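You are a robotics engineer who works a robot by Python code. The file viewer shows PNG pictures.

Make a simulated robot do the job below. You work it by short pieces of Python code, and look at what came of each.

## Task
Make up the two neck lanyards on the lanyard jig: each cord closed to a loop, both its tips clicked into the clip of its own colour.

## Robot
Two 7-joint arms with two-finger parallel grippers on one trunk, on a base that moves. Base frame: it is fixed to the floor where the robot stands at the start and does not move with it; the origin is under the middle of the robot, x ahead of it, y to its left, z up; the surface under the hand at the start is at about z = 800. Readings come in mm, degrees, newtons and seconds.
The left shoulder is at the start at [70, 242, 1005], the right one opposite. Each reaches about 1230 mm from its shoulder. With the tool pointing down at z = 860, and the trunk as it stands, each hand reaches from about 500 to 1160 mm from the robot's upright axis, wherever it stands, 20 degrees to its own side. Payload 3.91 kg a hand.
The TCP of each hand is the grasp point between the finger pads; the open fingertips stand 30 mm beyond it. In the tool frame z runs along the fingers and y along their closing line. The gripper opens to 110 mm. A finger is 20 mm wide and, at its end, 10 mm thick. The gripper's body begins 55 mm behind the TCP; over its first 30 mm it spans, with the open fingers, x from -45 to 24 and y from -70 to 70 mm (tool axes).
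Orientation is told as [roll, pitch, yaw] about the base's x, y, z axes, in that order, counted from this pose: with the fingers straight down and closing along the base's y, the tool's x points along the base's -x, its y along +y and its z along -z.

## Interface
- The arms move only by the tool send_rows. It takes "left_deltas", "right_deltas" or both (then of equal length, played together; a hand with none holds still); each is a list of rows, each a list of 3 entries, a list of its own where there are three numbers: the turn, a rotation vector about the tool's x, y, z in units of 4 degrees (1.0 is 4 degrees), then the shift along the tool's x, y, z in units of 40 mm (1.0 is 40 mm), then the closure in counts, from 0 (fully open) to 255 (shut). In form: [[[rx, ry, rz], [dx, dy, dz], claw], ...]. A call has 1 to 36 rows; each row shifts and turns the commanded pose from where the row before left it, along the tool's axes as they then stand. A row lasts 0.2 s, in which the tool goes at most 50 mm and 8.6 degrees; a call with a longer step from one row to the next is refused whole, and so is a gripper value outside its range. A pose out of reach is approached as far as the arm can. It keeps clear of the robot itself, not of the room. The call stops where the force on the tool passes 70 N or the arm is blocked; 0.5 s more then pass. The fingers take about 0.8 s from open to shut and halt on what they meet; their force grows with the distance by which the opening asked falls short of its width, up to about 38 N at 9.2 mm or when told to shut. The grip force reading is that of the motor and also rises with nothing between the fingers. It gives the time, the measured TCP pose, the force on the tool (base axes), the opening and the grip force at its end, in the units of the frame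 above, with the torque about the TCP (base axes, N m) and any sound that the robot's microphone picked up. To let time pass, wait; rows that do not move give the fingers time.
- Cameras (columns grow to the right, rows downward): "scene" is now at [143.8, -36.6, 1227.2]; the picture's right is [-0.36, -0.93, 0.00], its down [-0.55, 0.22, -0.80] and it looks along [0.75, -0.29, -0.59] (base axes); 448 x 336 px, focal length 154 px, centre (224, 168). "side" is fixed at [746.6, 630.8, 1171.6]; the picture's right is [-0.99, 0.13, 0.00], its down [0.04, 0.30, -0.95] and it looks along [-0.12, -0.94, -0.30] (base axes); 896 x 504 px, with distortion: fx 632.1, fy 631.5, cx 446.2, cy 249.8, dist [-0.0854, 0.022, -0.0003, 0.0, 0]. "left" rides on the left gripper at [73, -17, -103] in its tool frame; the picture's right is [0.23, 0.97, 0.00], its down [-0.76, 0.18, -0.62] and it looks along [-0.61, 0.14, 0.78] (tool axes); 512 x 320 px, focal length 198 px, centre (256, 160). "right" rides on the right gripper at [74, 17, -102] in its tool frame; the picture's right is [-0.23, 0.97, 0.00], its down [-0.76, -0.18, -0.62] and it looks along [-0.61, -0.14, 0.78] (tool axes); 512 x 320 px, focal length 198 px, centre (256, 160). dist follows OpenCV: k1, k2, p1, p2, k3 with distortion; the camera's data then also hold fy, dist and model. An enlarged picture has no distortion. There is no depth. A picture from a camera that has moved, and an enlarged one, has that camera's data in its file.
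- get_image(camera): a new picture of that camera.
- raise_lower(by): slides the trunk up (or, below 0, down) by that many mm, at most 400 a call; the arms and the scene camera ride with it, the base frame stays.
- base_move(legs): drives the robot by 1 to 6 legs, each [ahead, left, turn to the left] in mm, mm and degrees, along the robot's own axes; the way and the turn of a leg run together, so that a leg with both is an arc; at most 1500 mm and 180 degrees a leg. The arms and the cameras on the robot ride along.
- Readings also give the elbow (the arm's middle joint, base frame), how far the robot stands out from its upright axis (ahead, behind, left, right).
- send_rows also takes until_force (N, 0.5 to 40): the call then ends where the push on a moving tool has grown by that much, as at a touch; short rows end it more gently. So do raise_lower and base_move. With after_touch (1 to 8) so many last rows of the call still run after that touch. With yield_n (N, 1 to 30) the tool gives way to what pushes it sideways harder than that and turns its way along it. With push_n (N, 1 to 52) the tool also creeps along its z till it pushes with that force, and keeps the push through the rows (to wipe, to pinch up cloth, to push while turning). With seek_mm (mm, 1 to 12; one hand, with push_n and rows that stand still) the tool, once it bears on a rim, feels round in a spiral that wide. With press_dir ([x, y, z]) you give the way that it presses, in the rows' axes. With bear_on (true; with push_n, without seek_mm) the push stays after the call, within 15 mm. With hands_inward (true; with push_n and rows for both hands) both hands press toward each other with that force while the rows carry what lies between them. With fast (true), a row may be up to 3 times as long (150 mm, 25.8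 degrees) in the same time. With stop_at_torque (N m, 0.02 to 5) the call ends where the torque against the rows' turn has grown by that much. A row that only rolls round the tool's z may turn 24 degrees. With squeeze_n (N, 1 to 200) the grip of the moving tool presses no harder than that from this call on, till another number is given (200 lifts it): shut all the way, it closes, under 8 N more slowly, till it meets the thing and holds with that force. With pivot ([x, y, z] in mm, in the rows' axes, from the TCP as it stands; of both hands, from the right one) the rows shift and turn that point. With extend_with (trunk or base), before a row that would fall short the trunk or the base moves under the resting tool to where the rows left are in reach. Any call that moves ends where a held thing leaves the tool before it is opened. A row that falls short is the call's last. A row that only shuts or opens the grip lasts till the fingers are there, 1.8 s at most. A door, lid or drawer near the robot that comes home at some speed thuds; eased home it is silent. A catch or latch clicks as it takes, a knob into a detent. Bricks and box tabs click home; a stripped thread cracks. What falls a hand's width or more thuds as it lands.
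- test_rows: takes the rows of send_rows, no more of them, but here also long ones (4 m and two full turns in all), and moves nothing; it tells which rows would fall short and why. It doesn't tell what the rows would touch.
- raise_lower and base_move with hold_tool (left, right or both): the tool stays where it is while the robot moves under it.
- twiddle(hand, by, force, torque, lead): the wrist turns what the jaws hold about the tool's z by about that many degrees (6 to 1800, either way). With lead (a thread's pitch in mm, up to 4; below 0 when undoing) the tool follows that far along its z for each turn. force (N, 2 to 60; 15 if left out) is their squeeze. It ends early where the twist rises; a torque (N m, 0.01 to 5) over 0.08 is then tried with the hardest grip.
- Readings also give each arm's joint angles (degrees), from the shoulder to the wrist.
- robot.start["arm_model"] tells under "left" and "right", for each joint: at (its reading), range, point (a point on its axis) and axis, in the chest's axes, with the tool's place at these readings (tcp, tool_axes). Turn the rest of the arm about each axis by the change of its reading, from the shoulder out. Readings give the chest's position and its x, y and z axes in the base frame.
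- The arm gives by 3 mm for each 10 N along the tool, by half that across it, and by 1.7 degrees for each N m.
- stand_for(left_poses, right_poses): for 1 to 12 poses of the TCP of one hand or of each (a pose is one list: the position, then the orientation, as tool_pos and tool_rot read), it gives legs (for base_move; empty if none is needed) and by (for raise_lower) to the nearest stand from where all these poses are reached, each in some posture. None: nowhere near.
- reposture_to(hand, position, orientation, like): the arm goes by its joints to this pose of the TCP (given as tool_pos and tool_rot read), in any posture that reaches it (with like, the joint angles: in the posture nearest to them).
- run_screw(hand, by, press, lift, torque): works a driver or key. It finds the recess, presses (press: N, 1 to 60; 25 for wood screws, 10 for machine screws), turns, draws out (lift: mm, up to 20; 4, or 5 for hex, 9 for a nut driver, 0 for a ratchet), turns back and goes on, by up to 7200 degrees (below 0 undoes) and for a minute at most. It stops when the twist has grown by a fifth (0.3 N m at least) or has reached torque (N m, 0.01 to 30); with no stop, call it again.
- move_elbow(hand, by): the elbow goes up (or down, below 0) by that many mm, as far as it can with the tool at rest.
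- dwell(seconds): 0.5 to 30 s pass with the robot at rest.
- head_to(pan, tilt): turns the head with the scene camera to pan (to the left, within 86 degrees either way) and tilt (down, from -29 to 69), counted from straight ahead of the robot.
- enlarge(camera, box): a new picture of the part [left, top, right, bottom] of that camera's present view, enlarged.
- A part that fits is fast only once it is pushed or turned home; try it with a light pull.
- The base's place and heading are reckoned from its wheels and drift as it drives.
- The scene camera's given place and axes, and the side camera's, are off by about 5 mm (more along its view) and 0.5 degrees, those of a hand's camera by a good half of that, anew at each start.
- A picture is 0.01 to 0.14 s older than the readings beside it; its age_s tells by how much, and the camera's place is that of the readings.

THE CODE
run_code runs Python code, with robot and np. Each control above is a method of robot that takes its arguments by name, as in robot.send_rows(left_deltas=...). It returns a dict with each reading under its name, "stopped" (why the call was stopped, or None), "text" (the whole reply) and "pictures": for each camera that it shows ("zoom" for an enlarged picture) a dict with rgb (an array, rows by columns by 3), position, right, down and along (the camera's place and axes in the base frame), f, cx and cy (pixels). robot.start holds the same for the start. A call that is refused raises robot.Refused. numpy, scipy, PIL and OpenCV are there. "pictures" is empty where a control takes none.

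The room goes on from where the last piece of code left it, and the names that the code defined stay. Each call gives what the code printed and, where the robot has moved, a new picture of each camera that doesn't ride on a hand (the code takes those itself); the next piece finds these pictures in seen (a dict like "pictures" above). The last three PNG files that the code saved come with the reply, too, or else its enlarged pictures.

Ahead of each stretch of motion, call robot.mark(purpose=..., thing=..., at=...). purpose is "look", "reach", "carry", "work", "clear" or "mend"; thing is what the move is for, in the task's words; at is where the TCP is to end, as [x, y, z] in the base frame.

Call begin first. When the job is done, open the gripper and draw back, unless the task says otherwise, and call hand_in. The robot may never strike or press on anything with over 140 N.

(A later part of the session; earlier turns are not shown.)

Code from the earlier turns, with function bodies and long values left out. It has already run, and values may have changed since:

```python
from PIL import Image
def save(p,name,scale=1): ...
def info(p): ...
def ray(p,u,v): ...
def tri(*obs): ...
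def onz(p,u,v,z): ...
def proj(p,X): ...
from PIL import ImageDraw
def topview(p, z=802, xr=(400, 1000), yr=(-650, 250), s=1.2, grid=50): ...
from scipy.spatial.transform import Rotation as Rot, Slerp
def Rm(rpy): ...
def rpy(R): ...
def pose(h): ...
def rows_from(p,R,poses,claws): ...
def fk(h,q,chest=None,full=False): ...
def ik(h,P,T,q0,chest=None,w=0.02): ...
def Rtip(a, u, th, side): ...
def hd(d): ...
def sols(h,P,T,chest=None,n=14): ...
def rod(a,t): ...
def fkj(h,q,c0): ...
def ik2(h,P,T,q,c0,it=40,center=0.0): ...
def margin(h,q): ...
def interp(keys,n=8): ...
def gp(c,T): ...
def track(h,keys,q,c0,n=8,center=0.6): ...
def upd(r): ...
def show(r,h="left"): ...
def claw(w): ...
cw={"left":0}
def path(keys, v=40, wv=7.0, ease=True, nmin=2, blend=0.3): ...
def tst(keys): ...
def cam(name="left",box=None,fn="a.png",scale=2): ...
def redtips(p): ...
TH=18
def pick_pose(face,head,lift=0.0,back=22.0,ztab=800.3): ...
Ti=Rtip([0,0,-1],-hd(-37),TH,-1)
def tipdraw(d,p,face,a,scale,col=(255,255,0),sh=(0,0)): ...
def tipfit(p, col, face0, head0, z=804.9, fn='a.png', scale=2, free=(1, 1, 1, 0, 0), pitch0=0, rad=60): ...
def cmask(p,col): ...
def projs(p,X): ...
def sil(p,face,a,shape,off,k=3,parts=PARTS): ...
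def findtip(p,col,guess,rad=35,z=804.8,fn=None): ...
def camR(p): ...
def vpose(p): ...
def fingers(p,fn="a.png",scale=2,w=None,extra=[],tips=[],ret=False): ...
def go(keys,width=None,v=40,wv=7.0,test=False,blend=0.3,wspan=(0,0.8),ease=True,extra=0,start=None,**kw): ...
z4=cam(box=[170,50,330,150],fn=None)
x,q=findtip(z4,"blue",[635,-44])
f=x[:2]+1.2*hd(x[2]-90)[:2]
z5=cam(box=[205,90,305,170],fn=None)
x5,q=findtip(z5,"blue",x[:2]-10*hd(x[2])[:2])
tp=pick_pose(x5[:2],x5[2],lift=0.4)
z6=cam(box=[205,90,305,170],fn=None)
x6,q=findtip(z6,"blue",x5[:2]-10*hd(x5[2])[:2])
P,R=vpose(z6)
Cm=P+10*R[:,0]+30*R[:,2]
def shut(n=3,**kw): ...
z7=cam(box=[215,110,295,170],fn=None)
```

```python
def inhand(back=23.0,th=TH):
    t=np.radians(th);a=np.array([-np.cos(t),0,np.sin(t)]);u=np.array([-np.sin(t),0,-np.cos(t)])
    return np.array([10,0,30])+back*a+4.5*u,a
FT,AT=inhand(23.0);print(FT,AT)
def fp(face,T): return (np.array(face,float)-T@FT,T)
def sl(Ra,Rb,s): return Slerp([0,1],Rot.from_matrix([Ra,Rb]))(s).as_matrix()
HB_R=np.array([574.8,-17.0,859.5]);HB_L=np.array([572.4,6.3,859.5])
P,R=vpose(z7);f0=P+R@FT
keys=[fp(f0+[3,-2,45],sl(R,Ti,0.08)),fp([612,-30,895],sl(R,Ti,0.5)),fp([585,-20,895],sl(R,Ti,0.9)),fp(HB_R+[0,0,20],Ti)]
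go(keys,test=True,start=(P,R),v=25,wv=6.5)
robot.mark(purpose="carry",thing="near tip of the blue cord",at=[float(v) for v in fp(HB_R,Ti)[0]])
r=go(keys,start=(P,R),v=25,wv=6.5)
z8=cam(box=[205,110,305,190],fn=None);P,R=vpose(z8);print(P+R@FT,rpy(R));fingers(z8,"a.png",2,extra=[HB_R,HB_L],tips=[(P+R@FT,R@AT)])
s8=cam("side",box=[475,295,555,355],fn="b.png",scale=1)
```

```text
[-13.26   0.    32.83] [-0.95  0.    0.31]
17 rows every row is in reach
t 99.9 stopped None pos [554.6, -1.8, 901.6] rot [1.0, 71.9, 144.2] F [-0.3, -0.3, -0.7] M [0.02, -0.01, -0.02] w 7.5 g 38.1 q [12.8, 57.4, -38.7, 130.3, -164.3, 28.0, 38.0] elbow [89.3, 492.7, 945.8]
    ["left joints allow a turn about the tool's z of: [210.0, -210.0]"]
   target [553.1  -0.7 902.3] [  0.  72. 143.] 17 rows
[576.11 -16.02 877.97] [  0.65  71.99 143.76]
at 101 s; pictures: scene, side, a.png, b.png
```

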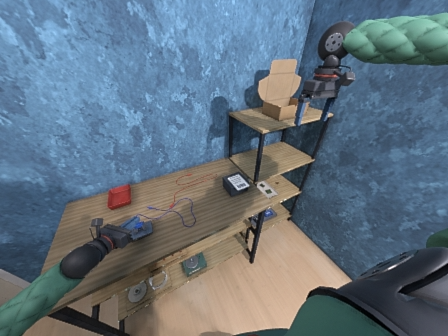

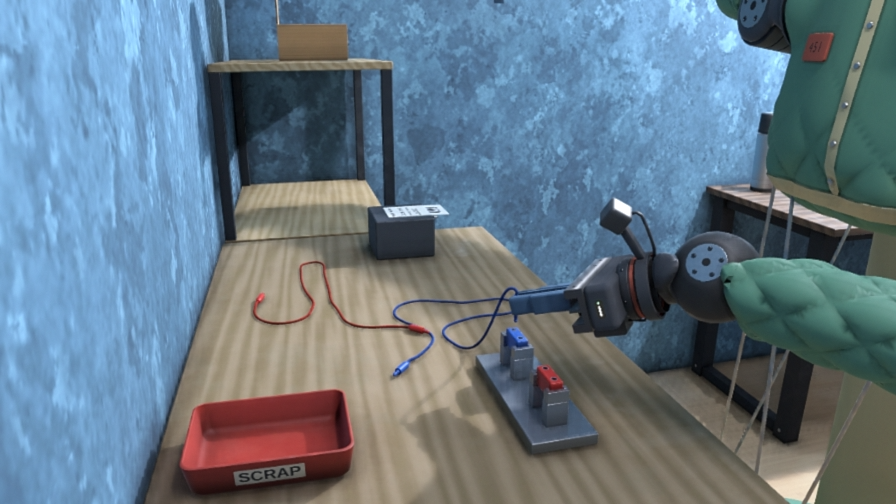

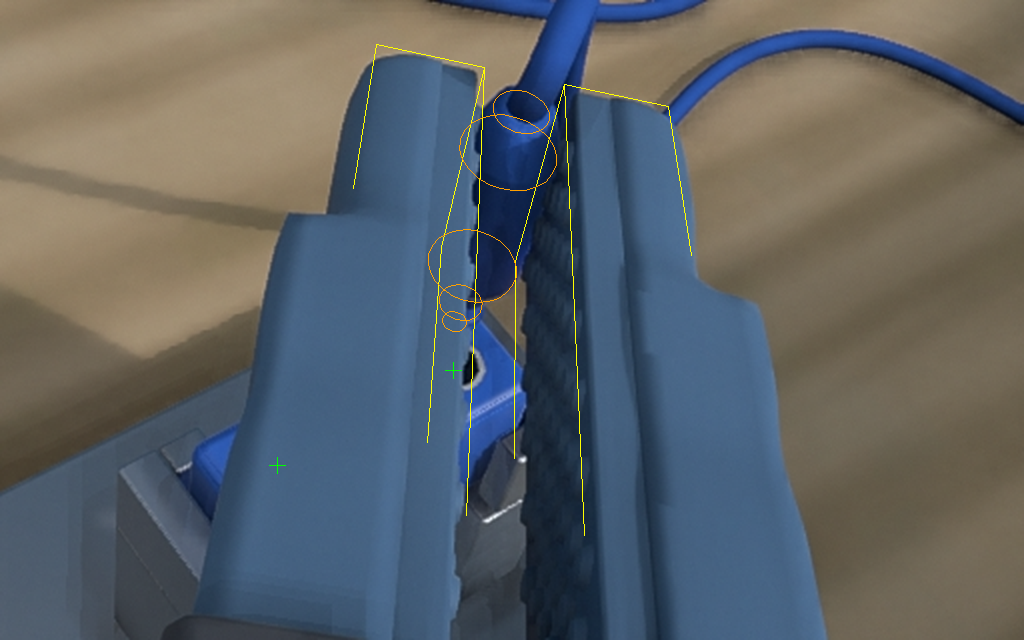

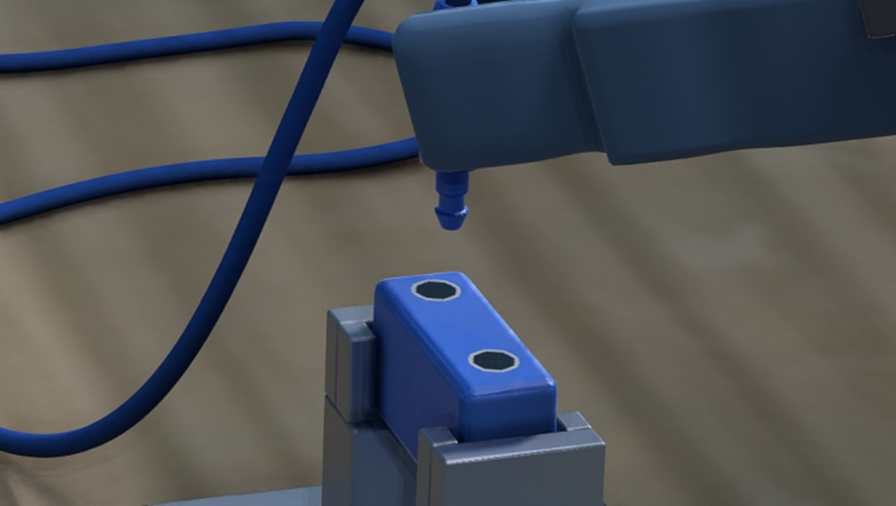

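```python
s9=cam("scene",box=[122,212,152,236],fn="c.png",scale=2);info(s9)
def rel(obs,H):
    # obs: (picture, pin px, hole px); returns pin minus hole
    A=[];b=[]
    for p,pin,hole,w in obs:
        o,d=ray(p,*hole);Hh=o+d*((np.array(H)-o)@d);o,d2=ray(p,*pin);M=np.eye(3)-np.outer(d2,d2);A.append(w*M);b.append(w*M@(o-Hh))
    x=np.linalg.lstsq(np.vstack(A),np.concatenate(b),rcond=None)[0];return x,[round(float(np.linalg.norm(a@x-c)),2) for a,c in zip(A,b)]
pe_=proj(z8,P+R@(FT+10*AT));print(pe_*2)
print(rel([(s8,(451.5,226),(436,290),1),(z8,pe_+[1.5,-1],(453.5/2,367/2),1)],HB_R))
im=Image.fromarray(s8["rgb"].astype(np.uint8));d=ImageDraw.Draw(im)
o,dd=ray(s8,451.5,226);pin=o+dd*((HB_R+[0,0,9]-o)@dd);tipdraw(d,s8,pin-10*(R@AT),R@AT,1);im.crop((350,100,600,400)).resize((750,900),Image.LANCZOS).save("b.png")
```

```text
{'position': array([  59.1, -226.3, 1466.8]), 'right': array([-0.37, -0.93,  0.  ]), 'down': array([-0.55,  0.22, -0.81]), 'along': array([ 0.75, -0.29, -0.59]), 'f': 2162.0, 'cx': 1442.0, 'cy': -616.0, 'age_s': 0.034} (336, 448, 3)
[453.66 320.52]
(array([-0.8 ,  2.62, 11.14]), [0.51, 0.51])
at 103 s; pictures: c.png, b.png
```

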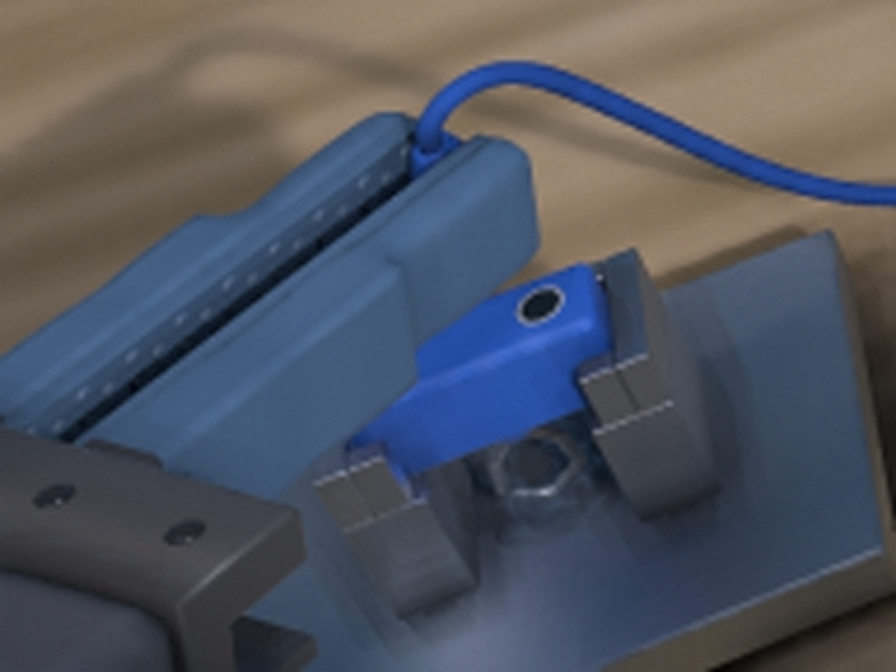

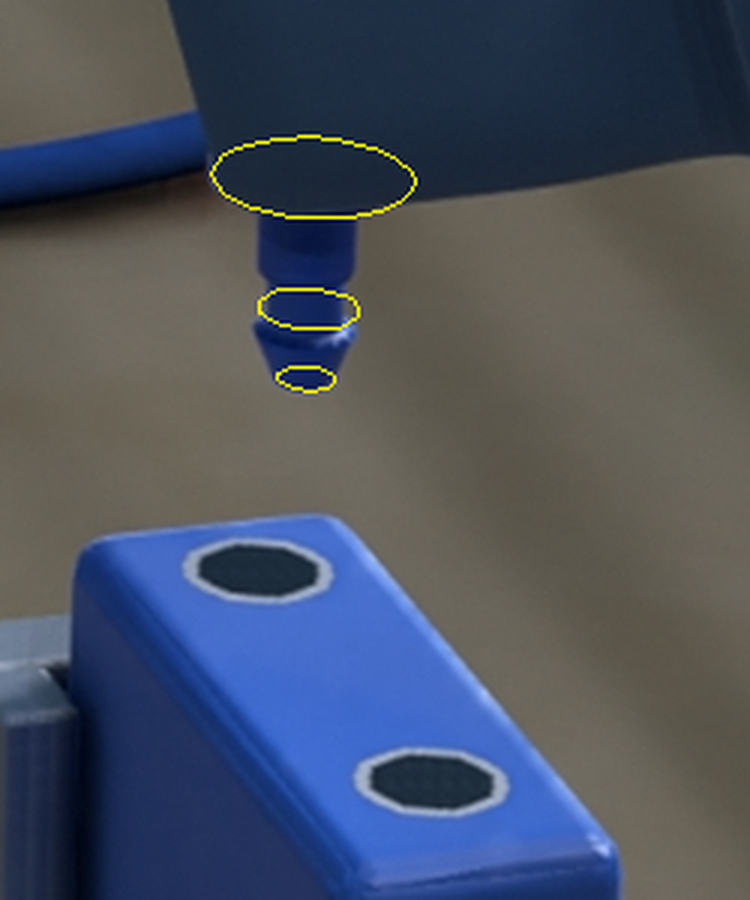

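```python
def rel2(obs,H):
    # obs: (picture, px of a point on the tip, its height above the pin end, hole px, weight); returns pin end minus hole
    A=[];b=[]
    for p,pin,up,hole,w in obs:
        o,d=ray(p,*hole);Hh=o+d*((np.array(H)-o)@d);o,d2=ray(p,*pin);M=np.eye(3)-np.outer(d2,d2);A.append(w*M);b.append(w*M@(o-Hh-np.array([0,0,up])))
    x=np.linalg.lstsq(np.vstack(A),np.concatenate(b),rcond=None)[0];return x,[np.round(a@x-c,2) for a,c in zip(A,b)]
O1=(s8,(451.5,226),0,(436,290),1);O2=(z8,(518/2,108/2),33,(453.5/2,367/2),1);O3=(s9,(431/2,150/2),33,(540/2,305/2),1);O2b=(z8,pe_+[1.5,-1],0,(453.5/2,367/2),1)
for o in([O1,O2],[O1,O3],[O1,O2,O3],[O1,O2b,O3]): print(rel2(o,HB_R))
```

```text
(array([-0.81,  3.61, 11.38]), [array([ 0.11, -0.1 ,  0.14]), array([-0.11,  0.1 , -0.14])])
(array([-1.4 ,  2.46, 10.52]), [array([-0.14,  0.08, -0.1 ]), array([ 0.14, -0.08,  0.1 ])])
(array([-0.92,  2.84, 10.64]), [array([ 0.23,  0.02, -0.18]), array([-0.64, -0.24, -0.27]), array([0.41, 0.22, 0.45])])
(array([-1.01,  2.46, 10.75]), [array([ 0.21, -0.08,  0.06]), array([-0.68,  0.18, -0.45]), array([ 0.47, -0.1 ,  0.39])])
at 103 s; pictures: none, as the robot has not moved
```

```python
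Ti=Rtip([0,0,-1],-hd(-45),TH,-1)
P,R=vpose(z8);f=P+R@FT-np.array([-1.0,2.7,10.8])+[0,0,2.5]
r=go([fp(f,Ti)],start=(P,R),v=6,wv=4,extra=1)
def views(sb=[488,312,548,352],cb=[122,212,152,236]):
    z=cam(box=[215,115,295,175],fn=None);P,R=vpose(z);fingers(z,"a.png",2,tips=[(P+R@FT,R@AT)]);print("face",P+R@FT,rpy(R),"axis",R@AT*100)
    s=cam("side",box=sb,fn="b.png",scale=1);c=cam("scene",box=cb,fn="c.png",scale=2);return z,s,c
z8,s8,s9=views()
```

```text
t 107.1 stopped None pos [554.6, -1.0, 894.0] rot [0.2, 72.0, 135.1] F [-0.5, 0.2, 0.4] M [-0.02, -0.03, 0.02] w 7.5 g 38.3 q [15.9, 59.9, -42.1, 127.3, -148.0, 19.8, 22.2] elbow [95.9, 505.9, 973.1]
    ["left joints allow a turn about the tool's z of: [210.0, -220.0]"]
   target [557.9   0.5 892.4] [  0.  72. 135.] 6 rows
face [576.08 -19.43 868.8 ] [  0.33  72.08 135.19] axis [  -0.02   -0.23 -100.  ]
at 109 s; pictures: scene, side, a.png, b.png, c.png
```

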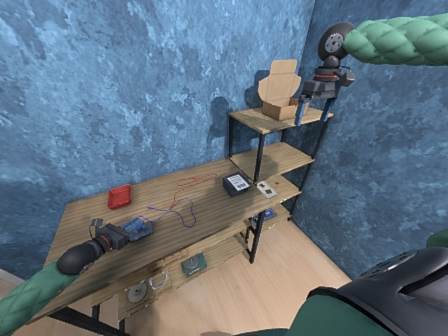

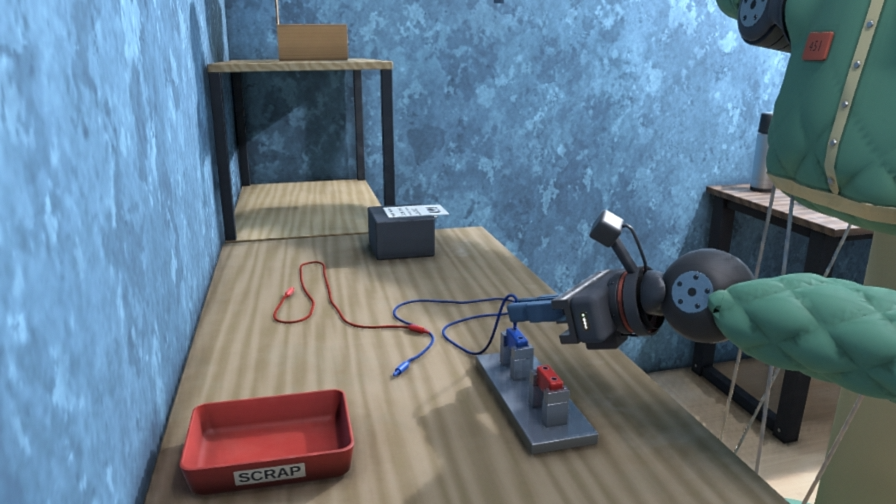

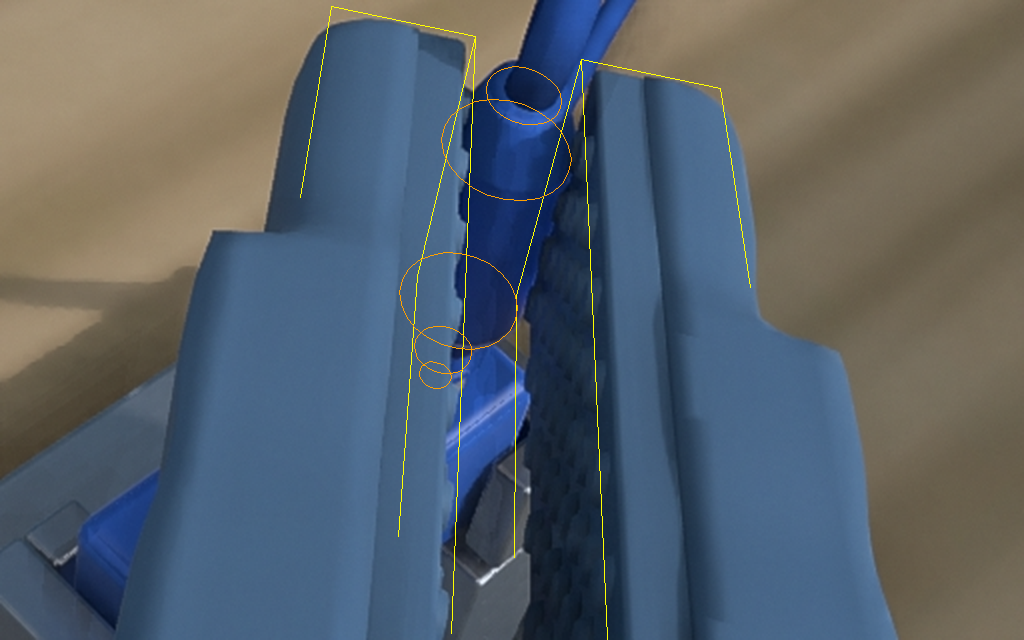

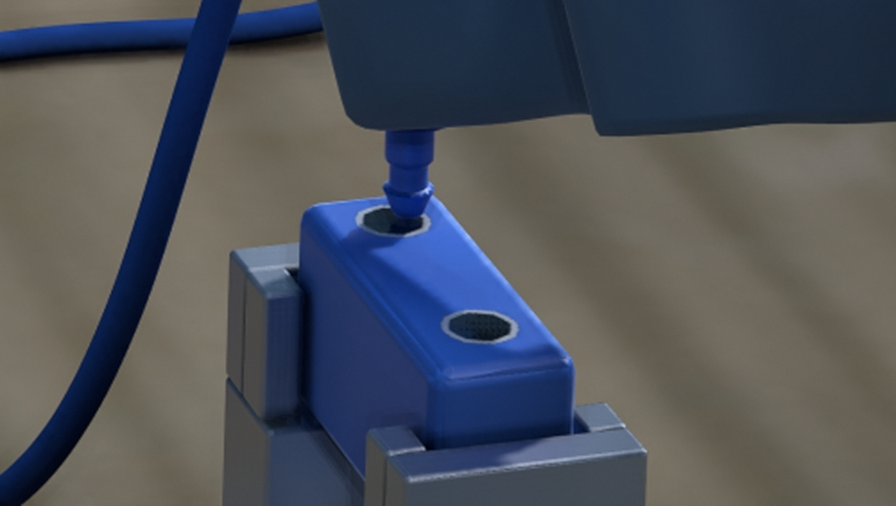

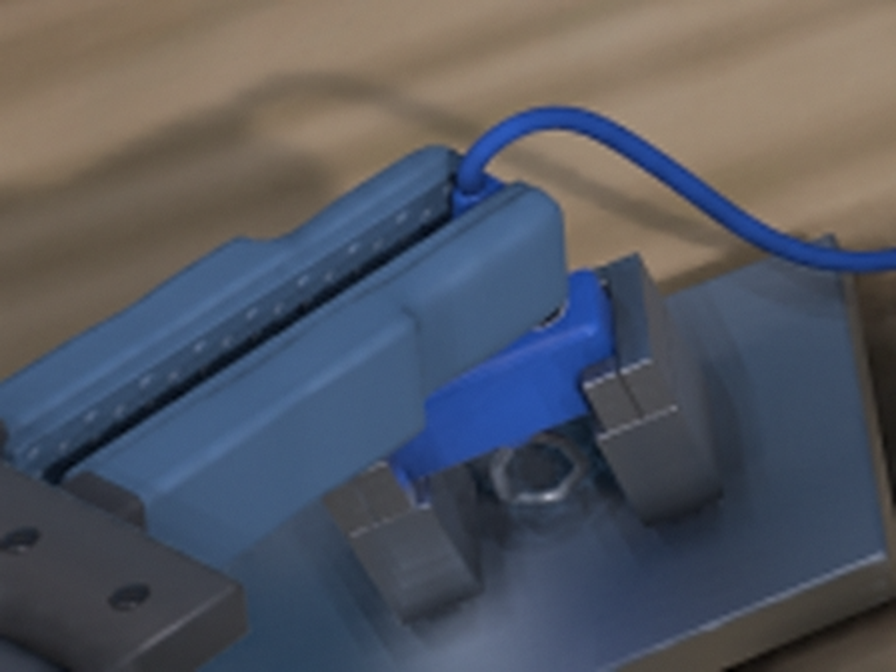

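```python
print(rel2([(s8,(408,213),0,(393.5,221),1),(s9,(471/2,190/2),33,(542/2,309/2),1)],HB_R))
```

```text
(array([-1.52,  0.12,  0.61]), [array([-0.18,  0.11, -0.13]), array([ 0.18, -0.11,  0.13])])
at 109 s; pictures: none, as the robot has not moved
```

```python
def nudge(ds,claws=None,**kw):
    # small straight steps given in base axes
    P,R=pose("left");rows=[[[0,0,0],[float(v) for v in R.T@np.array(d,float)/40],int(round(cw["left"] if claws is None else claws[i]))] for i,d in enumerate(ds)]
    r=upd(robot.send_rows(left_deltas=rows,**kw));show(r)
    if claws is not None: cw["left"]=claws[-1]
    return r
robot.mark(purpose="work",thing="near tip of the blue cord: click it into the blue clip",at=[556,-1,883])
r=nudge([[1.4,-0.1,0.3],[0,0,0]]+[[0,0,-1.5]]*8,until_force=12)
z8,s8,s9=views()
```

```text
t 111.6 stopped stopped in row 10 (left hand): the force on the tool changed by as much as was asked; the commanded pose now lies on the row's line, as far along as the tool got pos [558.2, -2.6, 886.1] rot [-0.1, 72.5, 134.8] F [0.5, 0.0, 0.2] M [0.02, -0.01, 0.01] w 7.5 g 38.4 q [13.1, 57.9, -39.0, 126.6, -144.6, 20.0, 16.9] elbow [87.0, 494.8, 952.2]
    ["left joints allow a turn about the tool's z of: [210.0, -220.0]", "stopped in row 10 (left hand): the force on the tool changed by as much as was asked; the commanded pose now lies on the row's line, as far along as the tool got"]
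face [575.52 -18.34 860.29] [  0.09  72.54 135.04] axis [   0.64   -0.7  -100.  ]
at 113 s; pictures: scene, side, a.png, b.png, c.png
```

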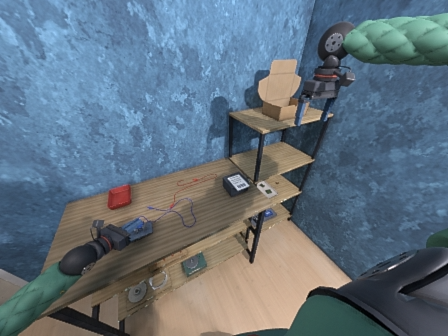

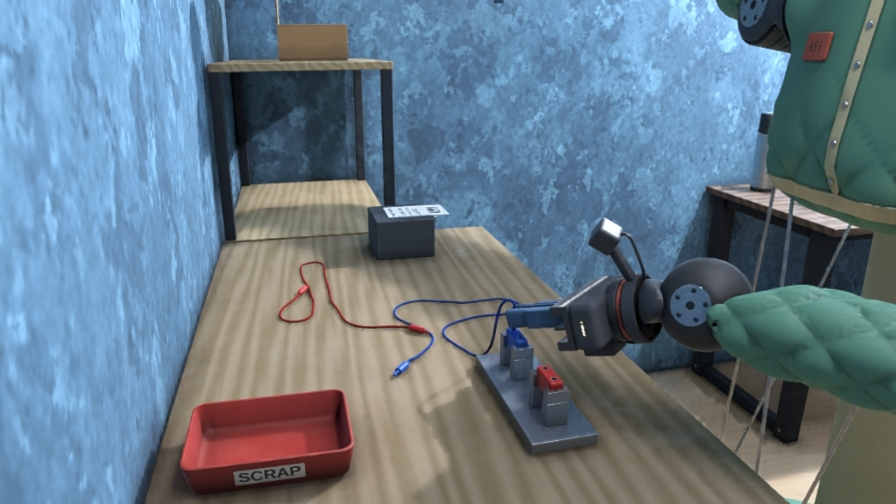

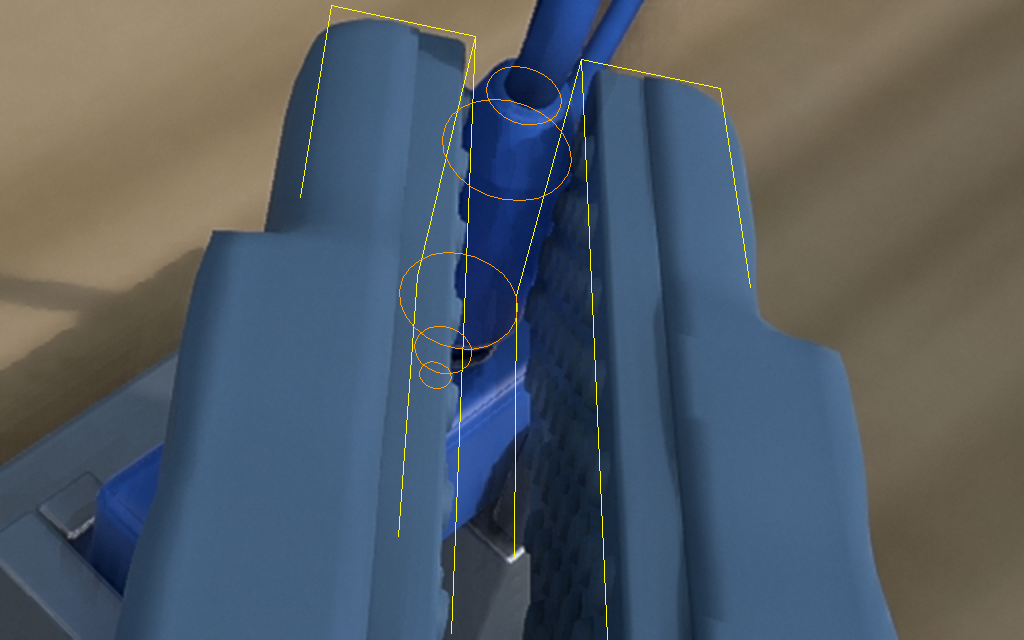

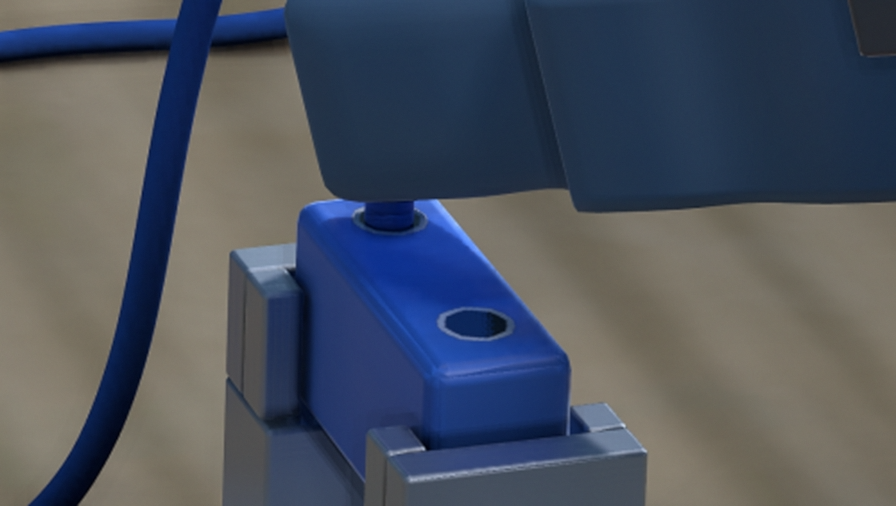

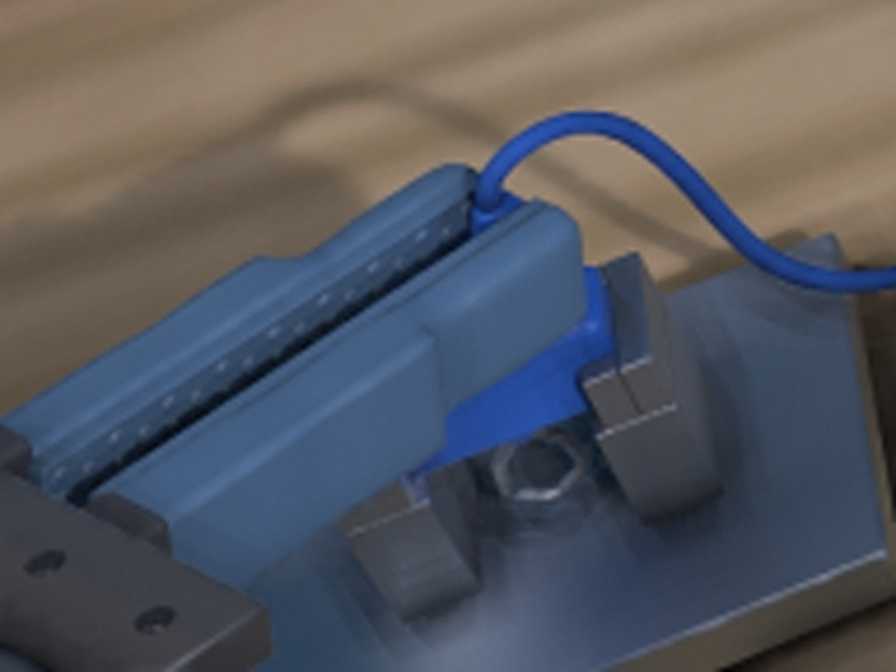

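```python
r=nudge([[0,0,-1.0]]*9,until_force=28)
z8,s8,s9=views()
```

```text
t 117.5 stopped None pos [557.2, -2.7, 881.2] rot [-0.6, 72.9, 134.4] F [1.0, 2.0, 14.0] M [-0.2, -0.29, 0.06] w 7.5 g 37.9 q [12.5, 57.6, -38.8, 126.1, -144.9, 19.3, 16.5] elbow [85.0, 495.0, 948.6]
    ["left joints allow a turn about the tool's z of: [210.0, -220.0]", 'heard: snap']
face [576.91 -20.35 857.07] [ -0.3   73.   134.67] axis [  1.34  -1.12 -99.98]
at 119 s; pictures: scene, side, a.png, b.png, c.png
```

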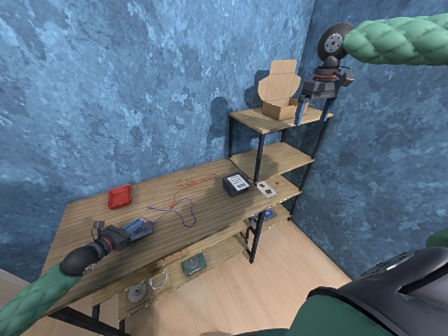

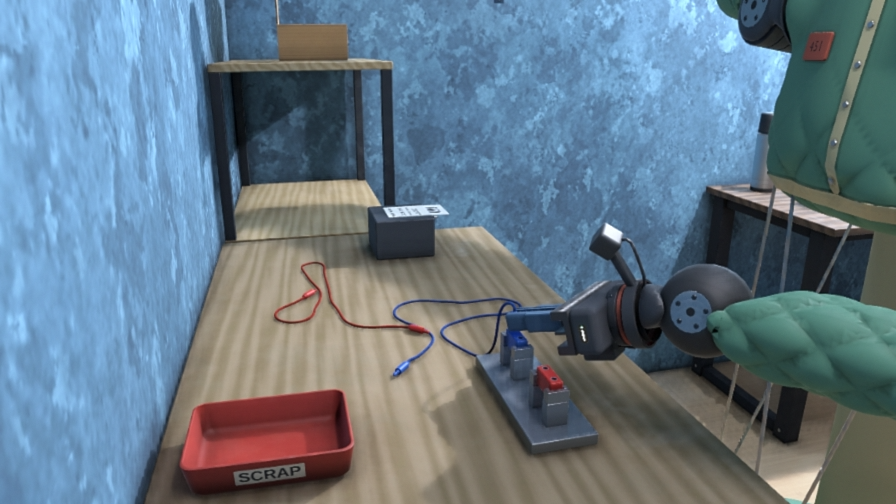

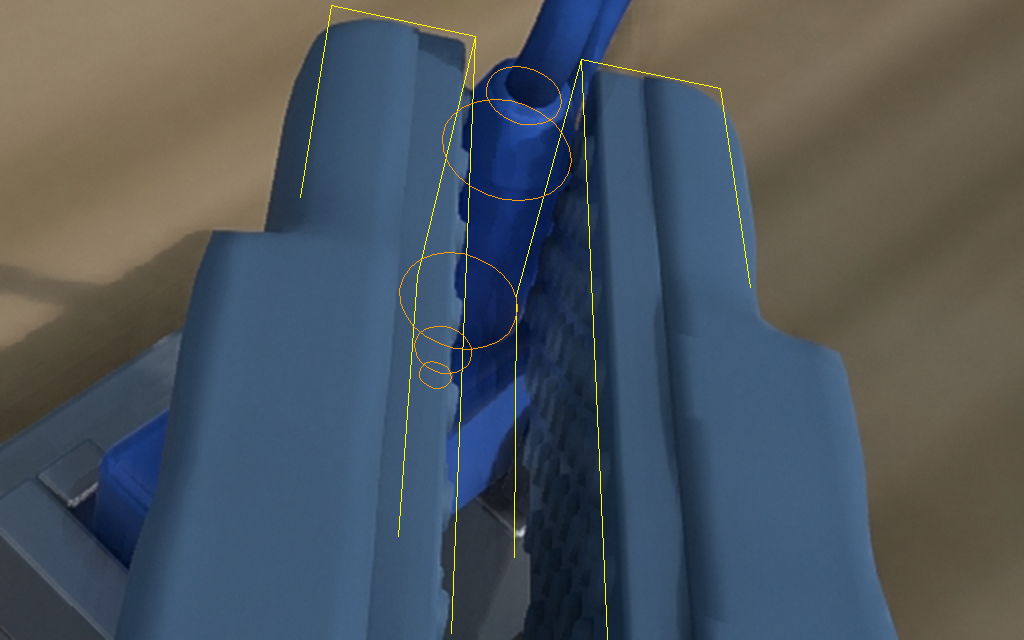

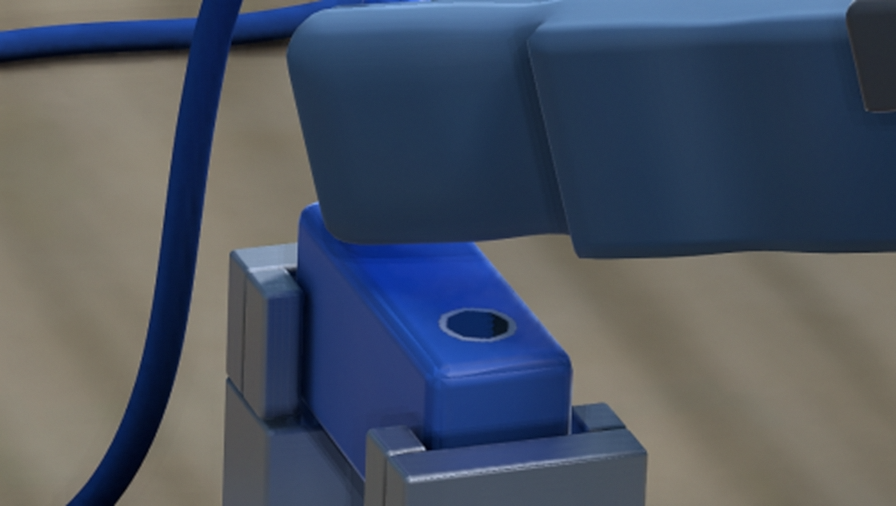

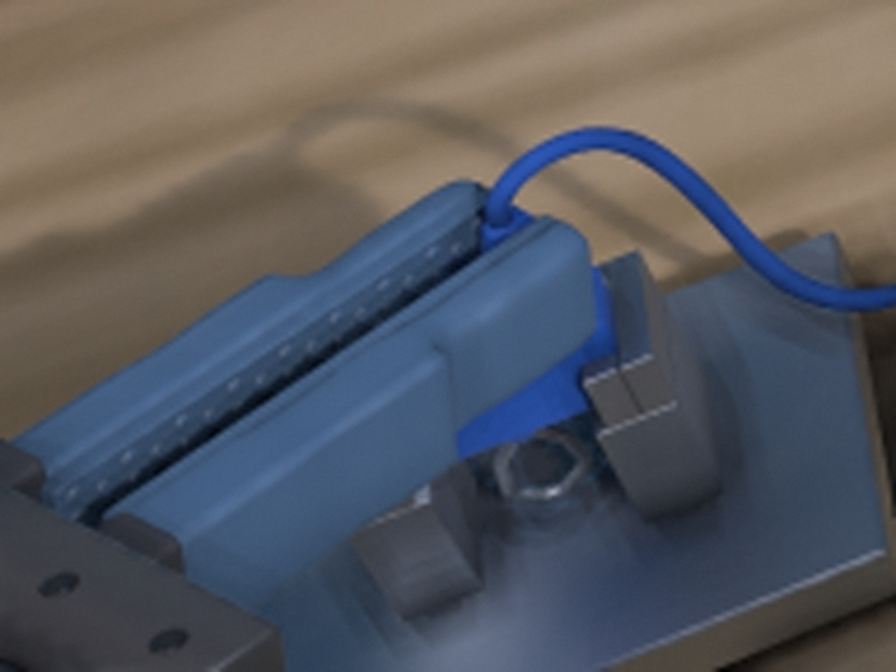

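```python
robot.mark(purpose="work",thing="near tip of the blue cord: light pull to check it",at=[557,-2.5,884])
r=nudge([[0,0,2.0],[0,0,2.0],[0,0,1.0],[0,0,1.0],[0,0,0],[0,0,0]])
z8,s8b,s9=views()
```

```text
t 120.4 stopped None pos [558.5, -1.7, 884.8] rot [-0.1, 72.1, 134.9] F [-0.3, 0.5, 0.9] M [0.05, -0.01, 0.05] w 7.5 g 37.6 q [13.0, 57.7, -38.9, 126.5, -144.4, 20.5, 16.5] elbow [84.8, 496.8, 951.6]
    ["left joints allow a turn about the tool's z of: [210.0, -220.0]"]
face [577.39 -18.64 858.62] [ -0.27  72.18 134.67] axis [   0.32   -0.12 -100.  ]
at 122 s; pictures: scene, side, a.png, b.png, c.png
```

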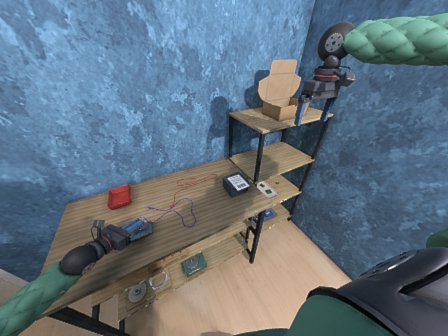

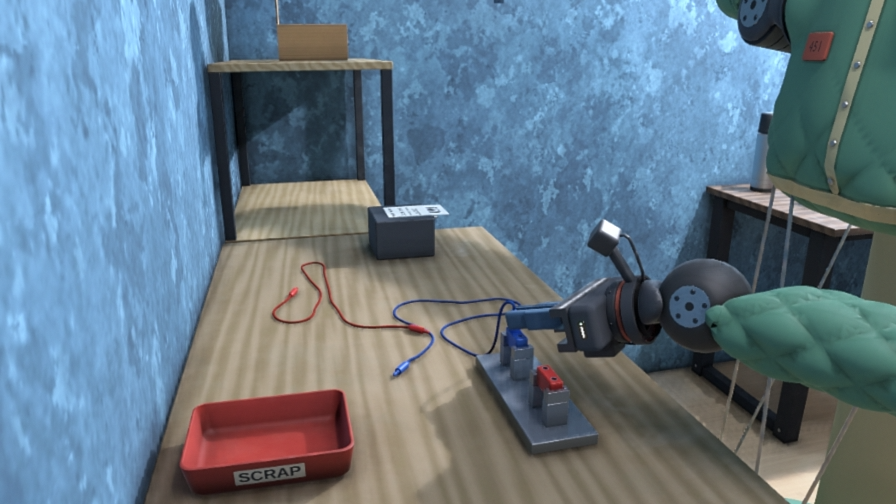

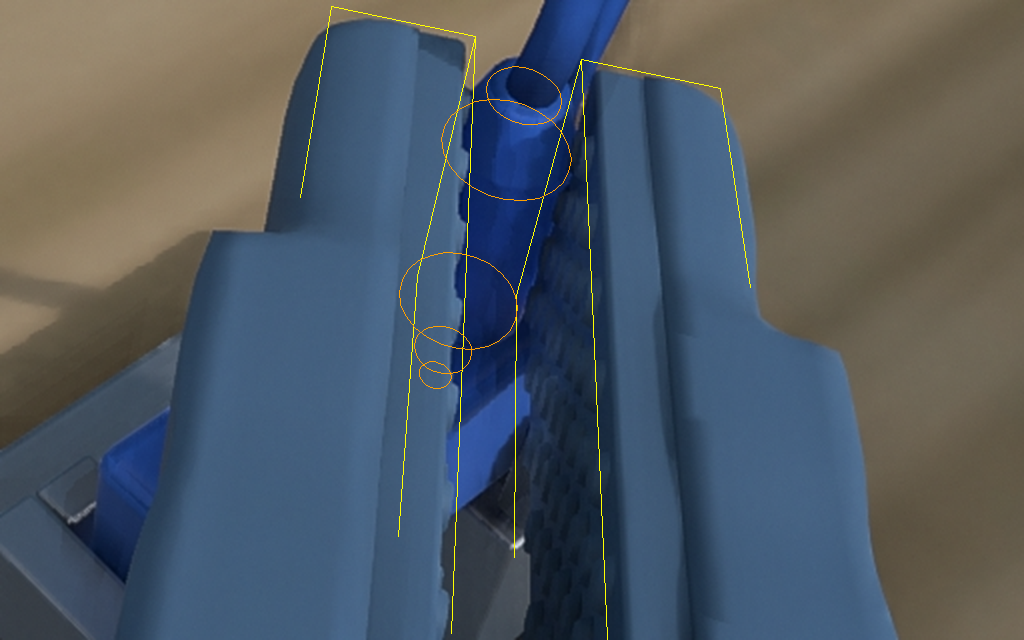

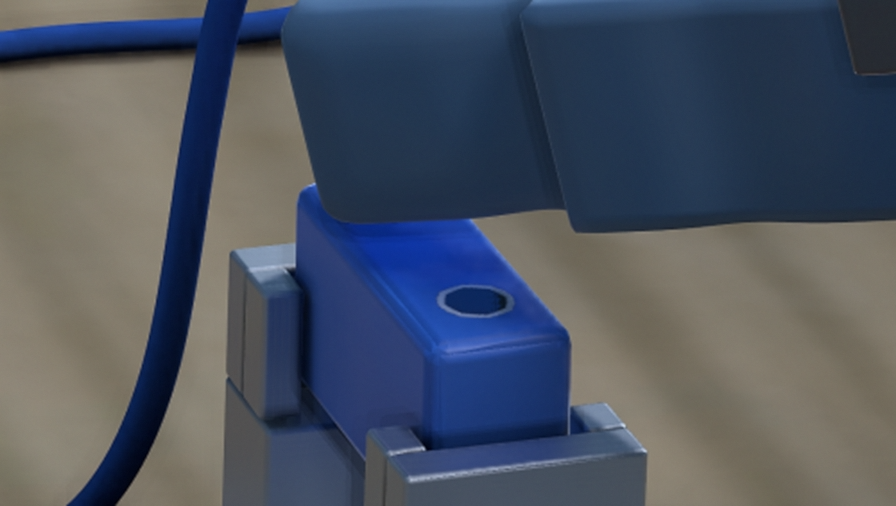

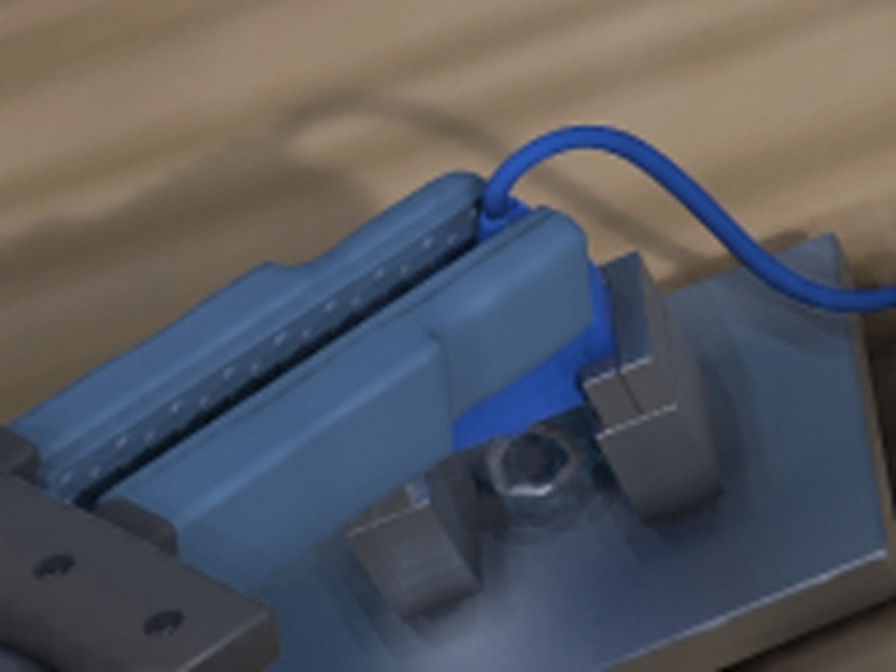

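```python
sb=cam("side",box=[350,290,500,390],fn="a.png",scale=1)
xb,q=findtip(sb,"blue",[720,-42]);print(xb,q)
sc2=cam("scene",box=[135,165,225,232],fn="b.png",scale=2)
```

```text
[716.37 -43.84  56.3 ] 0.961408257484436
at 125 s; pictures: a.png, b.png
```

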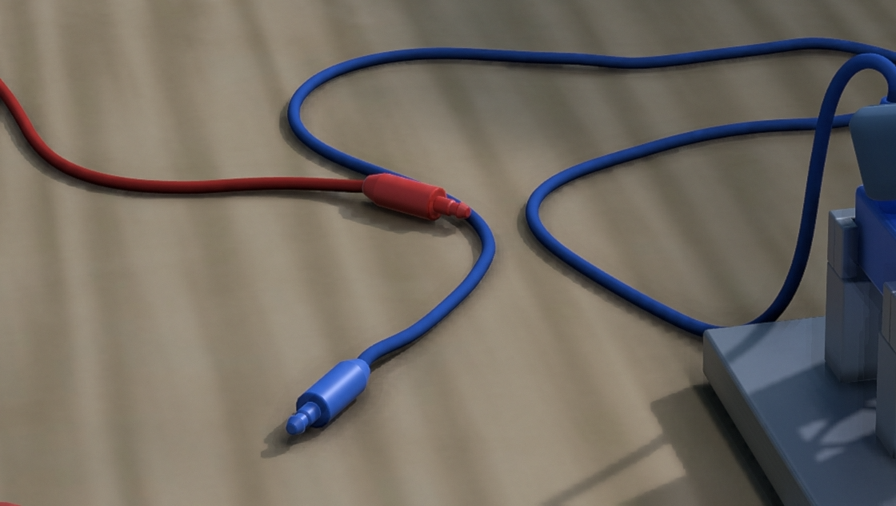

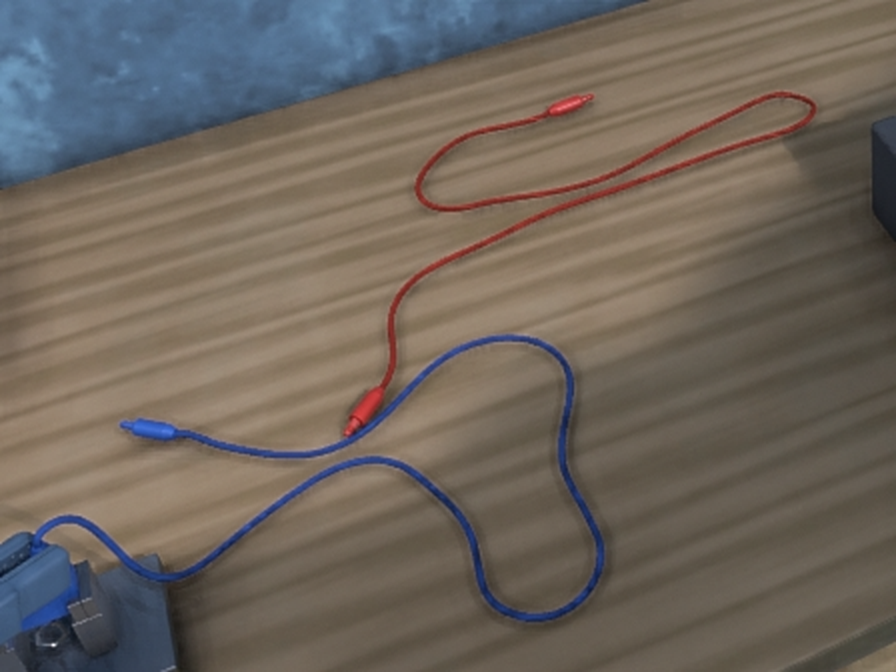

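```python
def release_and_go(pre,down=2.4,width=26,thing="",nxt="",mid=None):
    P,R=vpose(robot.get_image(camera="left")["pictures"]["left"])
    robot.mark(purpose="clear",thing=thing,at=[float(v) for v in P-30*R[:,2]])
    r=nudge([[0,0,-down],[0,0,0],[0,0,0]],claws=[255,255,claw(17)])
    P,R=vpose(robot.get_image(camera="left")["pictures"]["left"])
    tip=lambda X,T:(np.array(X,float)-30*T[:,2],T)
    F=P+30*R[:,2];Fe=pre[0]+30*pre[1][:,2]
    k=[tip(F-22*R[:,2]+[0,0,3],R),tip(F-24*R[:,2]+[0,0,55],sl(R,pre[1],0.22)),tip(np.r_[0.45*F[:2]+0.55*Fe[:2],935] if mid is None else mid,sl(R,pre[1],0.7)),pre]
    go(k,test=True,start=(P,R),v=36,wv=7.5)
    robot.mark(purpose="reach",thing=nxt,at=[float(v) for v in pre[0]-[0,0,30]])
    return go(k,start=(P,R),v=36,wv=7.5,width=width,wspan=(0.2,0.8))
r=release_and_go(pick_pose([712,-39.5],56,lift=30),thing="near tip of the blue cord",nxt="far tip of the blue cord")
z4=cam(box=[185,60,325,160],fn=None);x,q=findtip(z4,"blue",[706,-48]);print(x,q);fingers(z4,"a.png",2,tips=[(np.r_[x[:2],804.8],hd(x[2]))])
s=cam("side",box=[475,295,555,355],fn="b.png",scale=1)
```

```text
t 128.7 stopped None pos [558.7, -1.9, 882.0] rot [-0.2, 72.2, 134.8] F [0.2, 0.2, 0.6] M [0.0, 0.02, 0.01] w 16.6 g 0.1 q [12.8, 57.6, -38.9, 126.3, -144.5, 20.3, 16.4] elbow [84.6, 495.0, 947.1]
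    ["left joints allow a turn about the tool's z of: [210.0, -220.0]"]
18 rows every row is in reach
t 133.3 stopped None pos [697.5, -59.0, 864.2] rot [0.2, -18.0, 55.8] F [-0.7, 0.4, 0.8] M [-0.01, 0.03, 0.0] w 25.8 g 0.0 q [67.6, 35.5, -82.1, 101.8, -124.5, 97.6, -59.5] elbow [416.0, 333.9, 1074.9]
    ["left joints allow a turn about the tool's z of: [120.0, -250.0]"]
   target [699.8 -57.5 861.9] [  0. -18.  56.] 18 rows
[710.58 -41.22  56.5 ] 0.9842997789382935
at 134 s; pictures: scene, side, a.png, b.png
```

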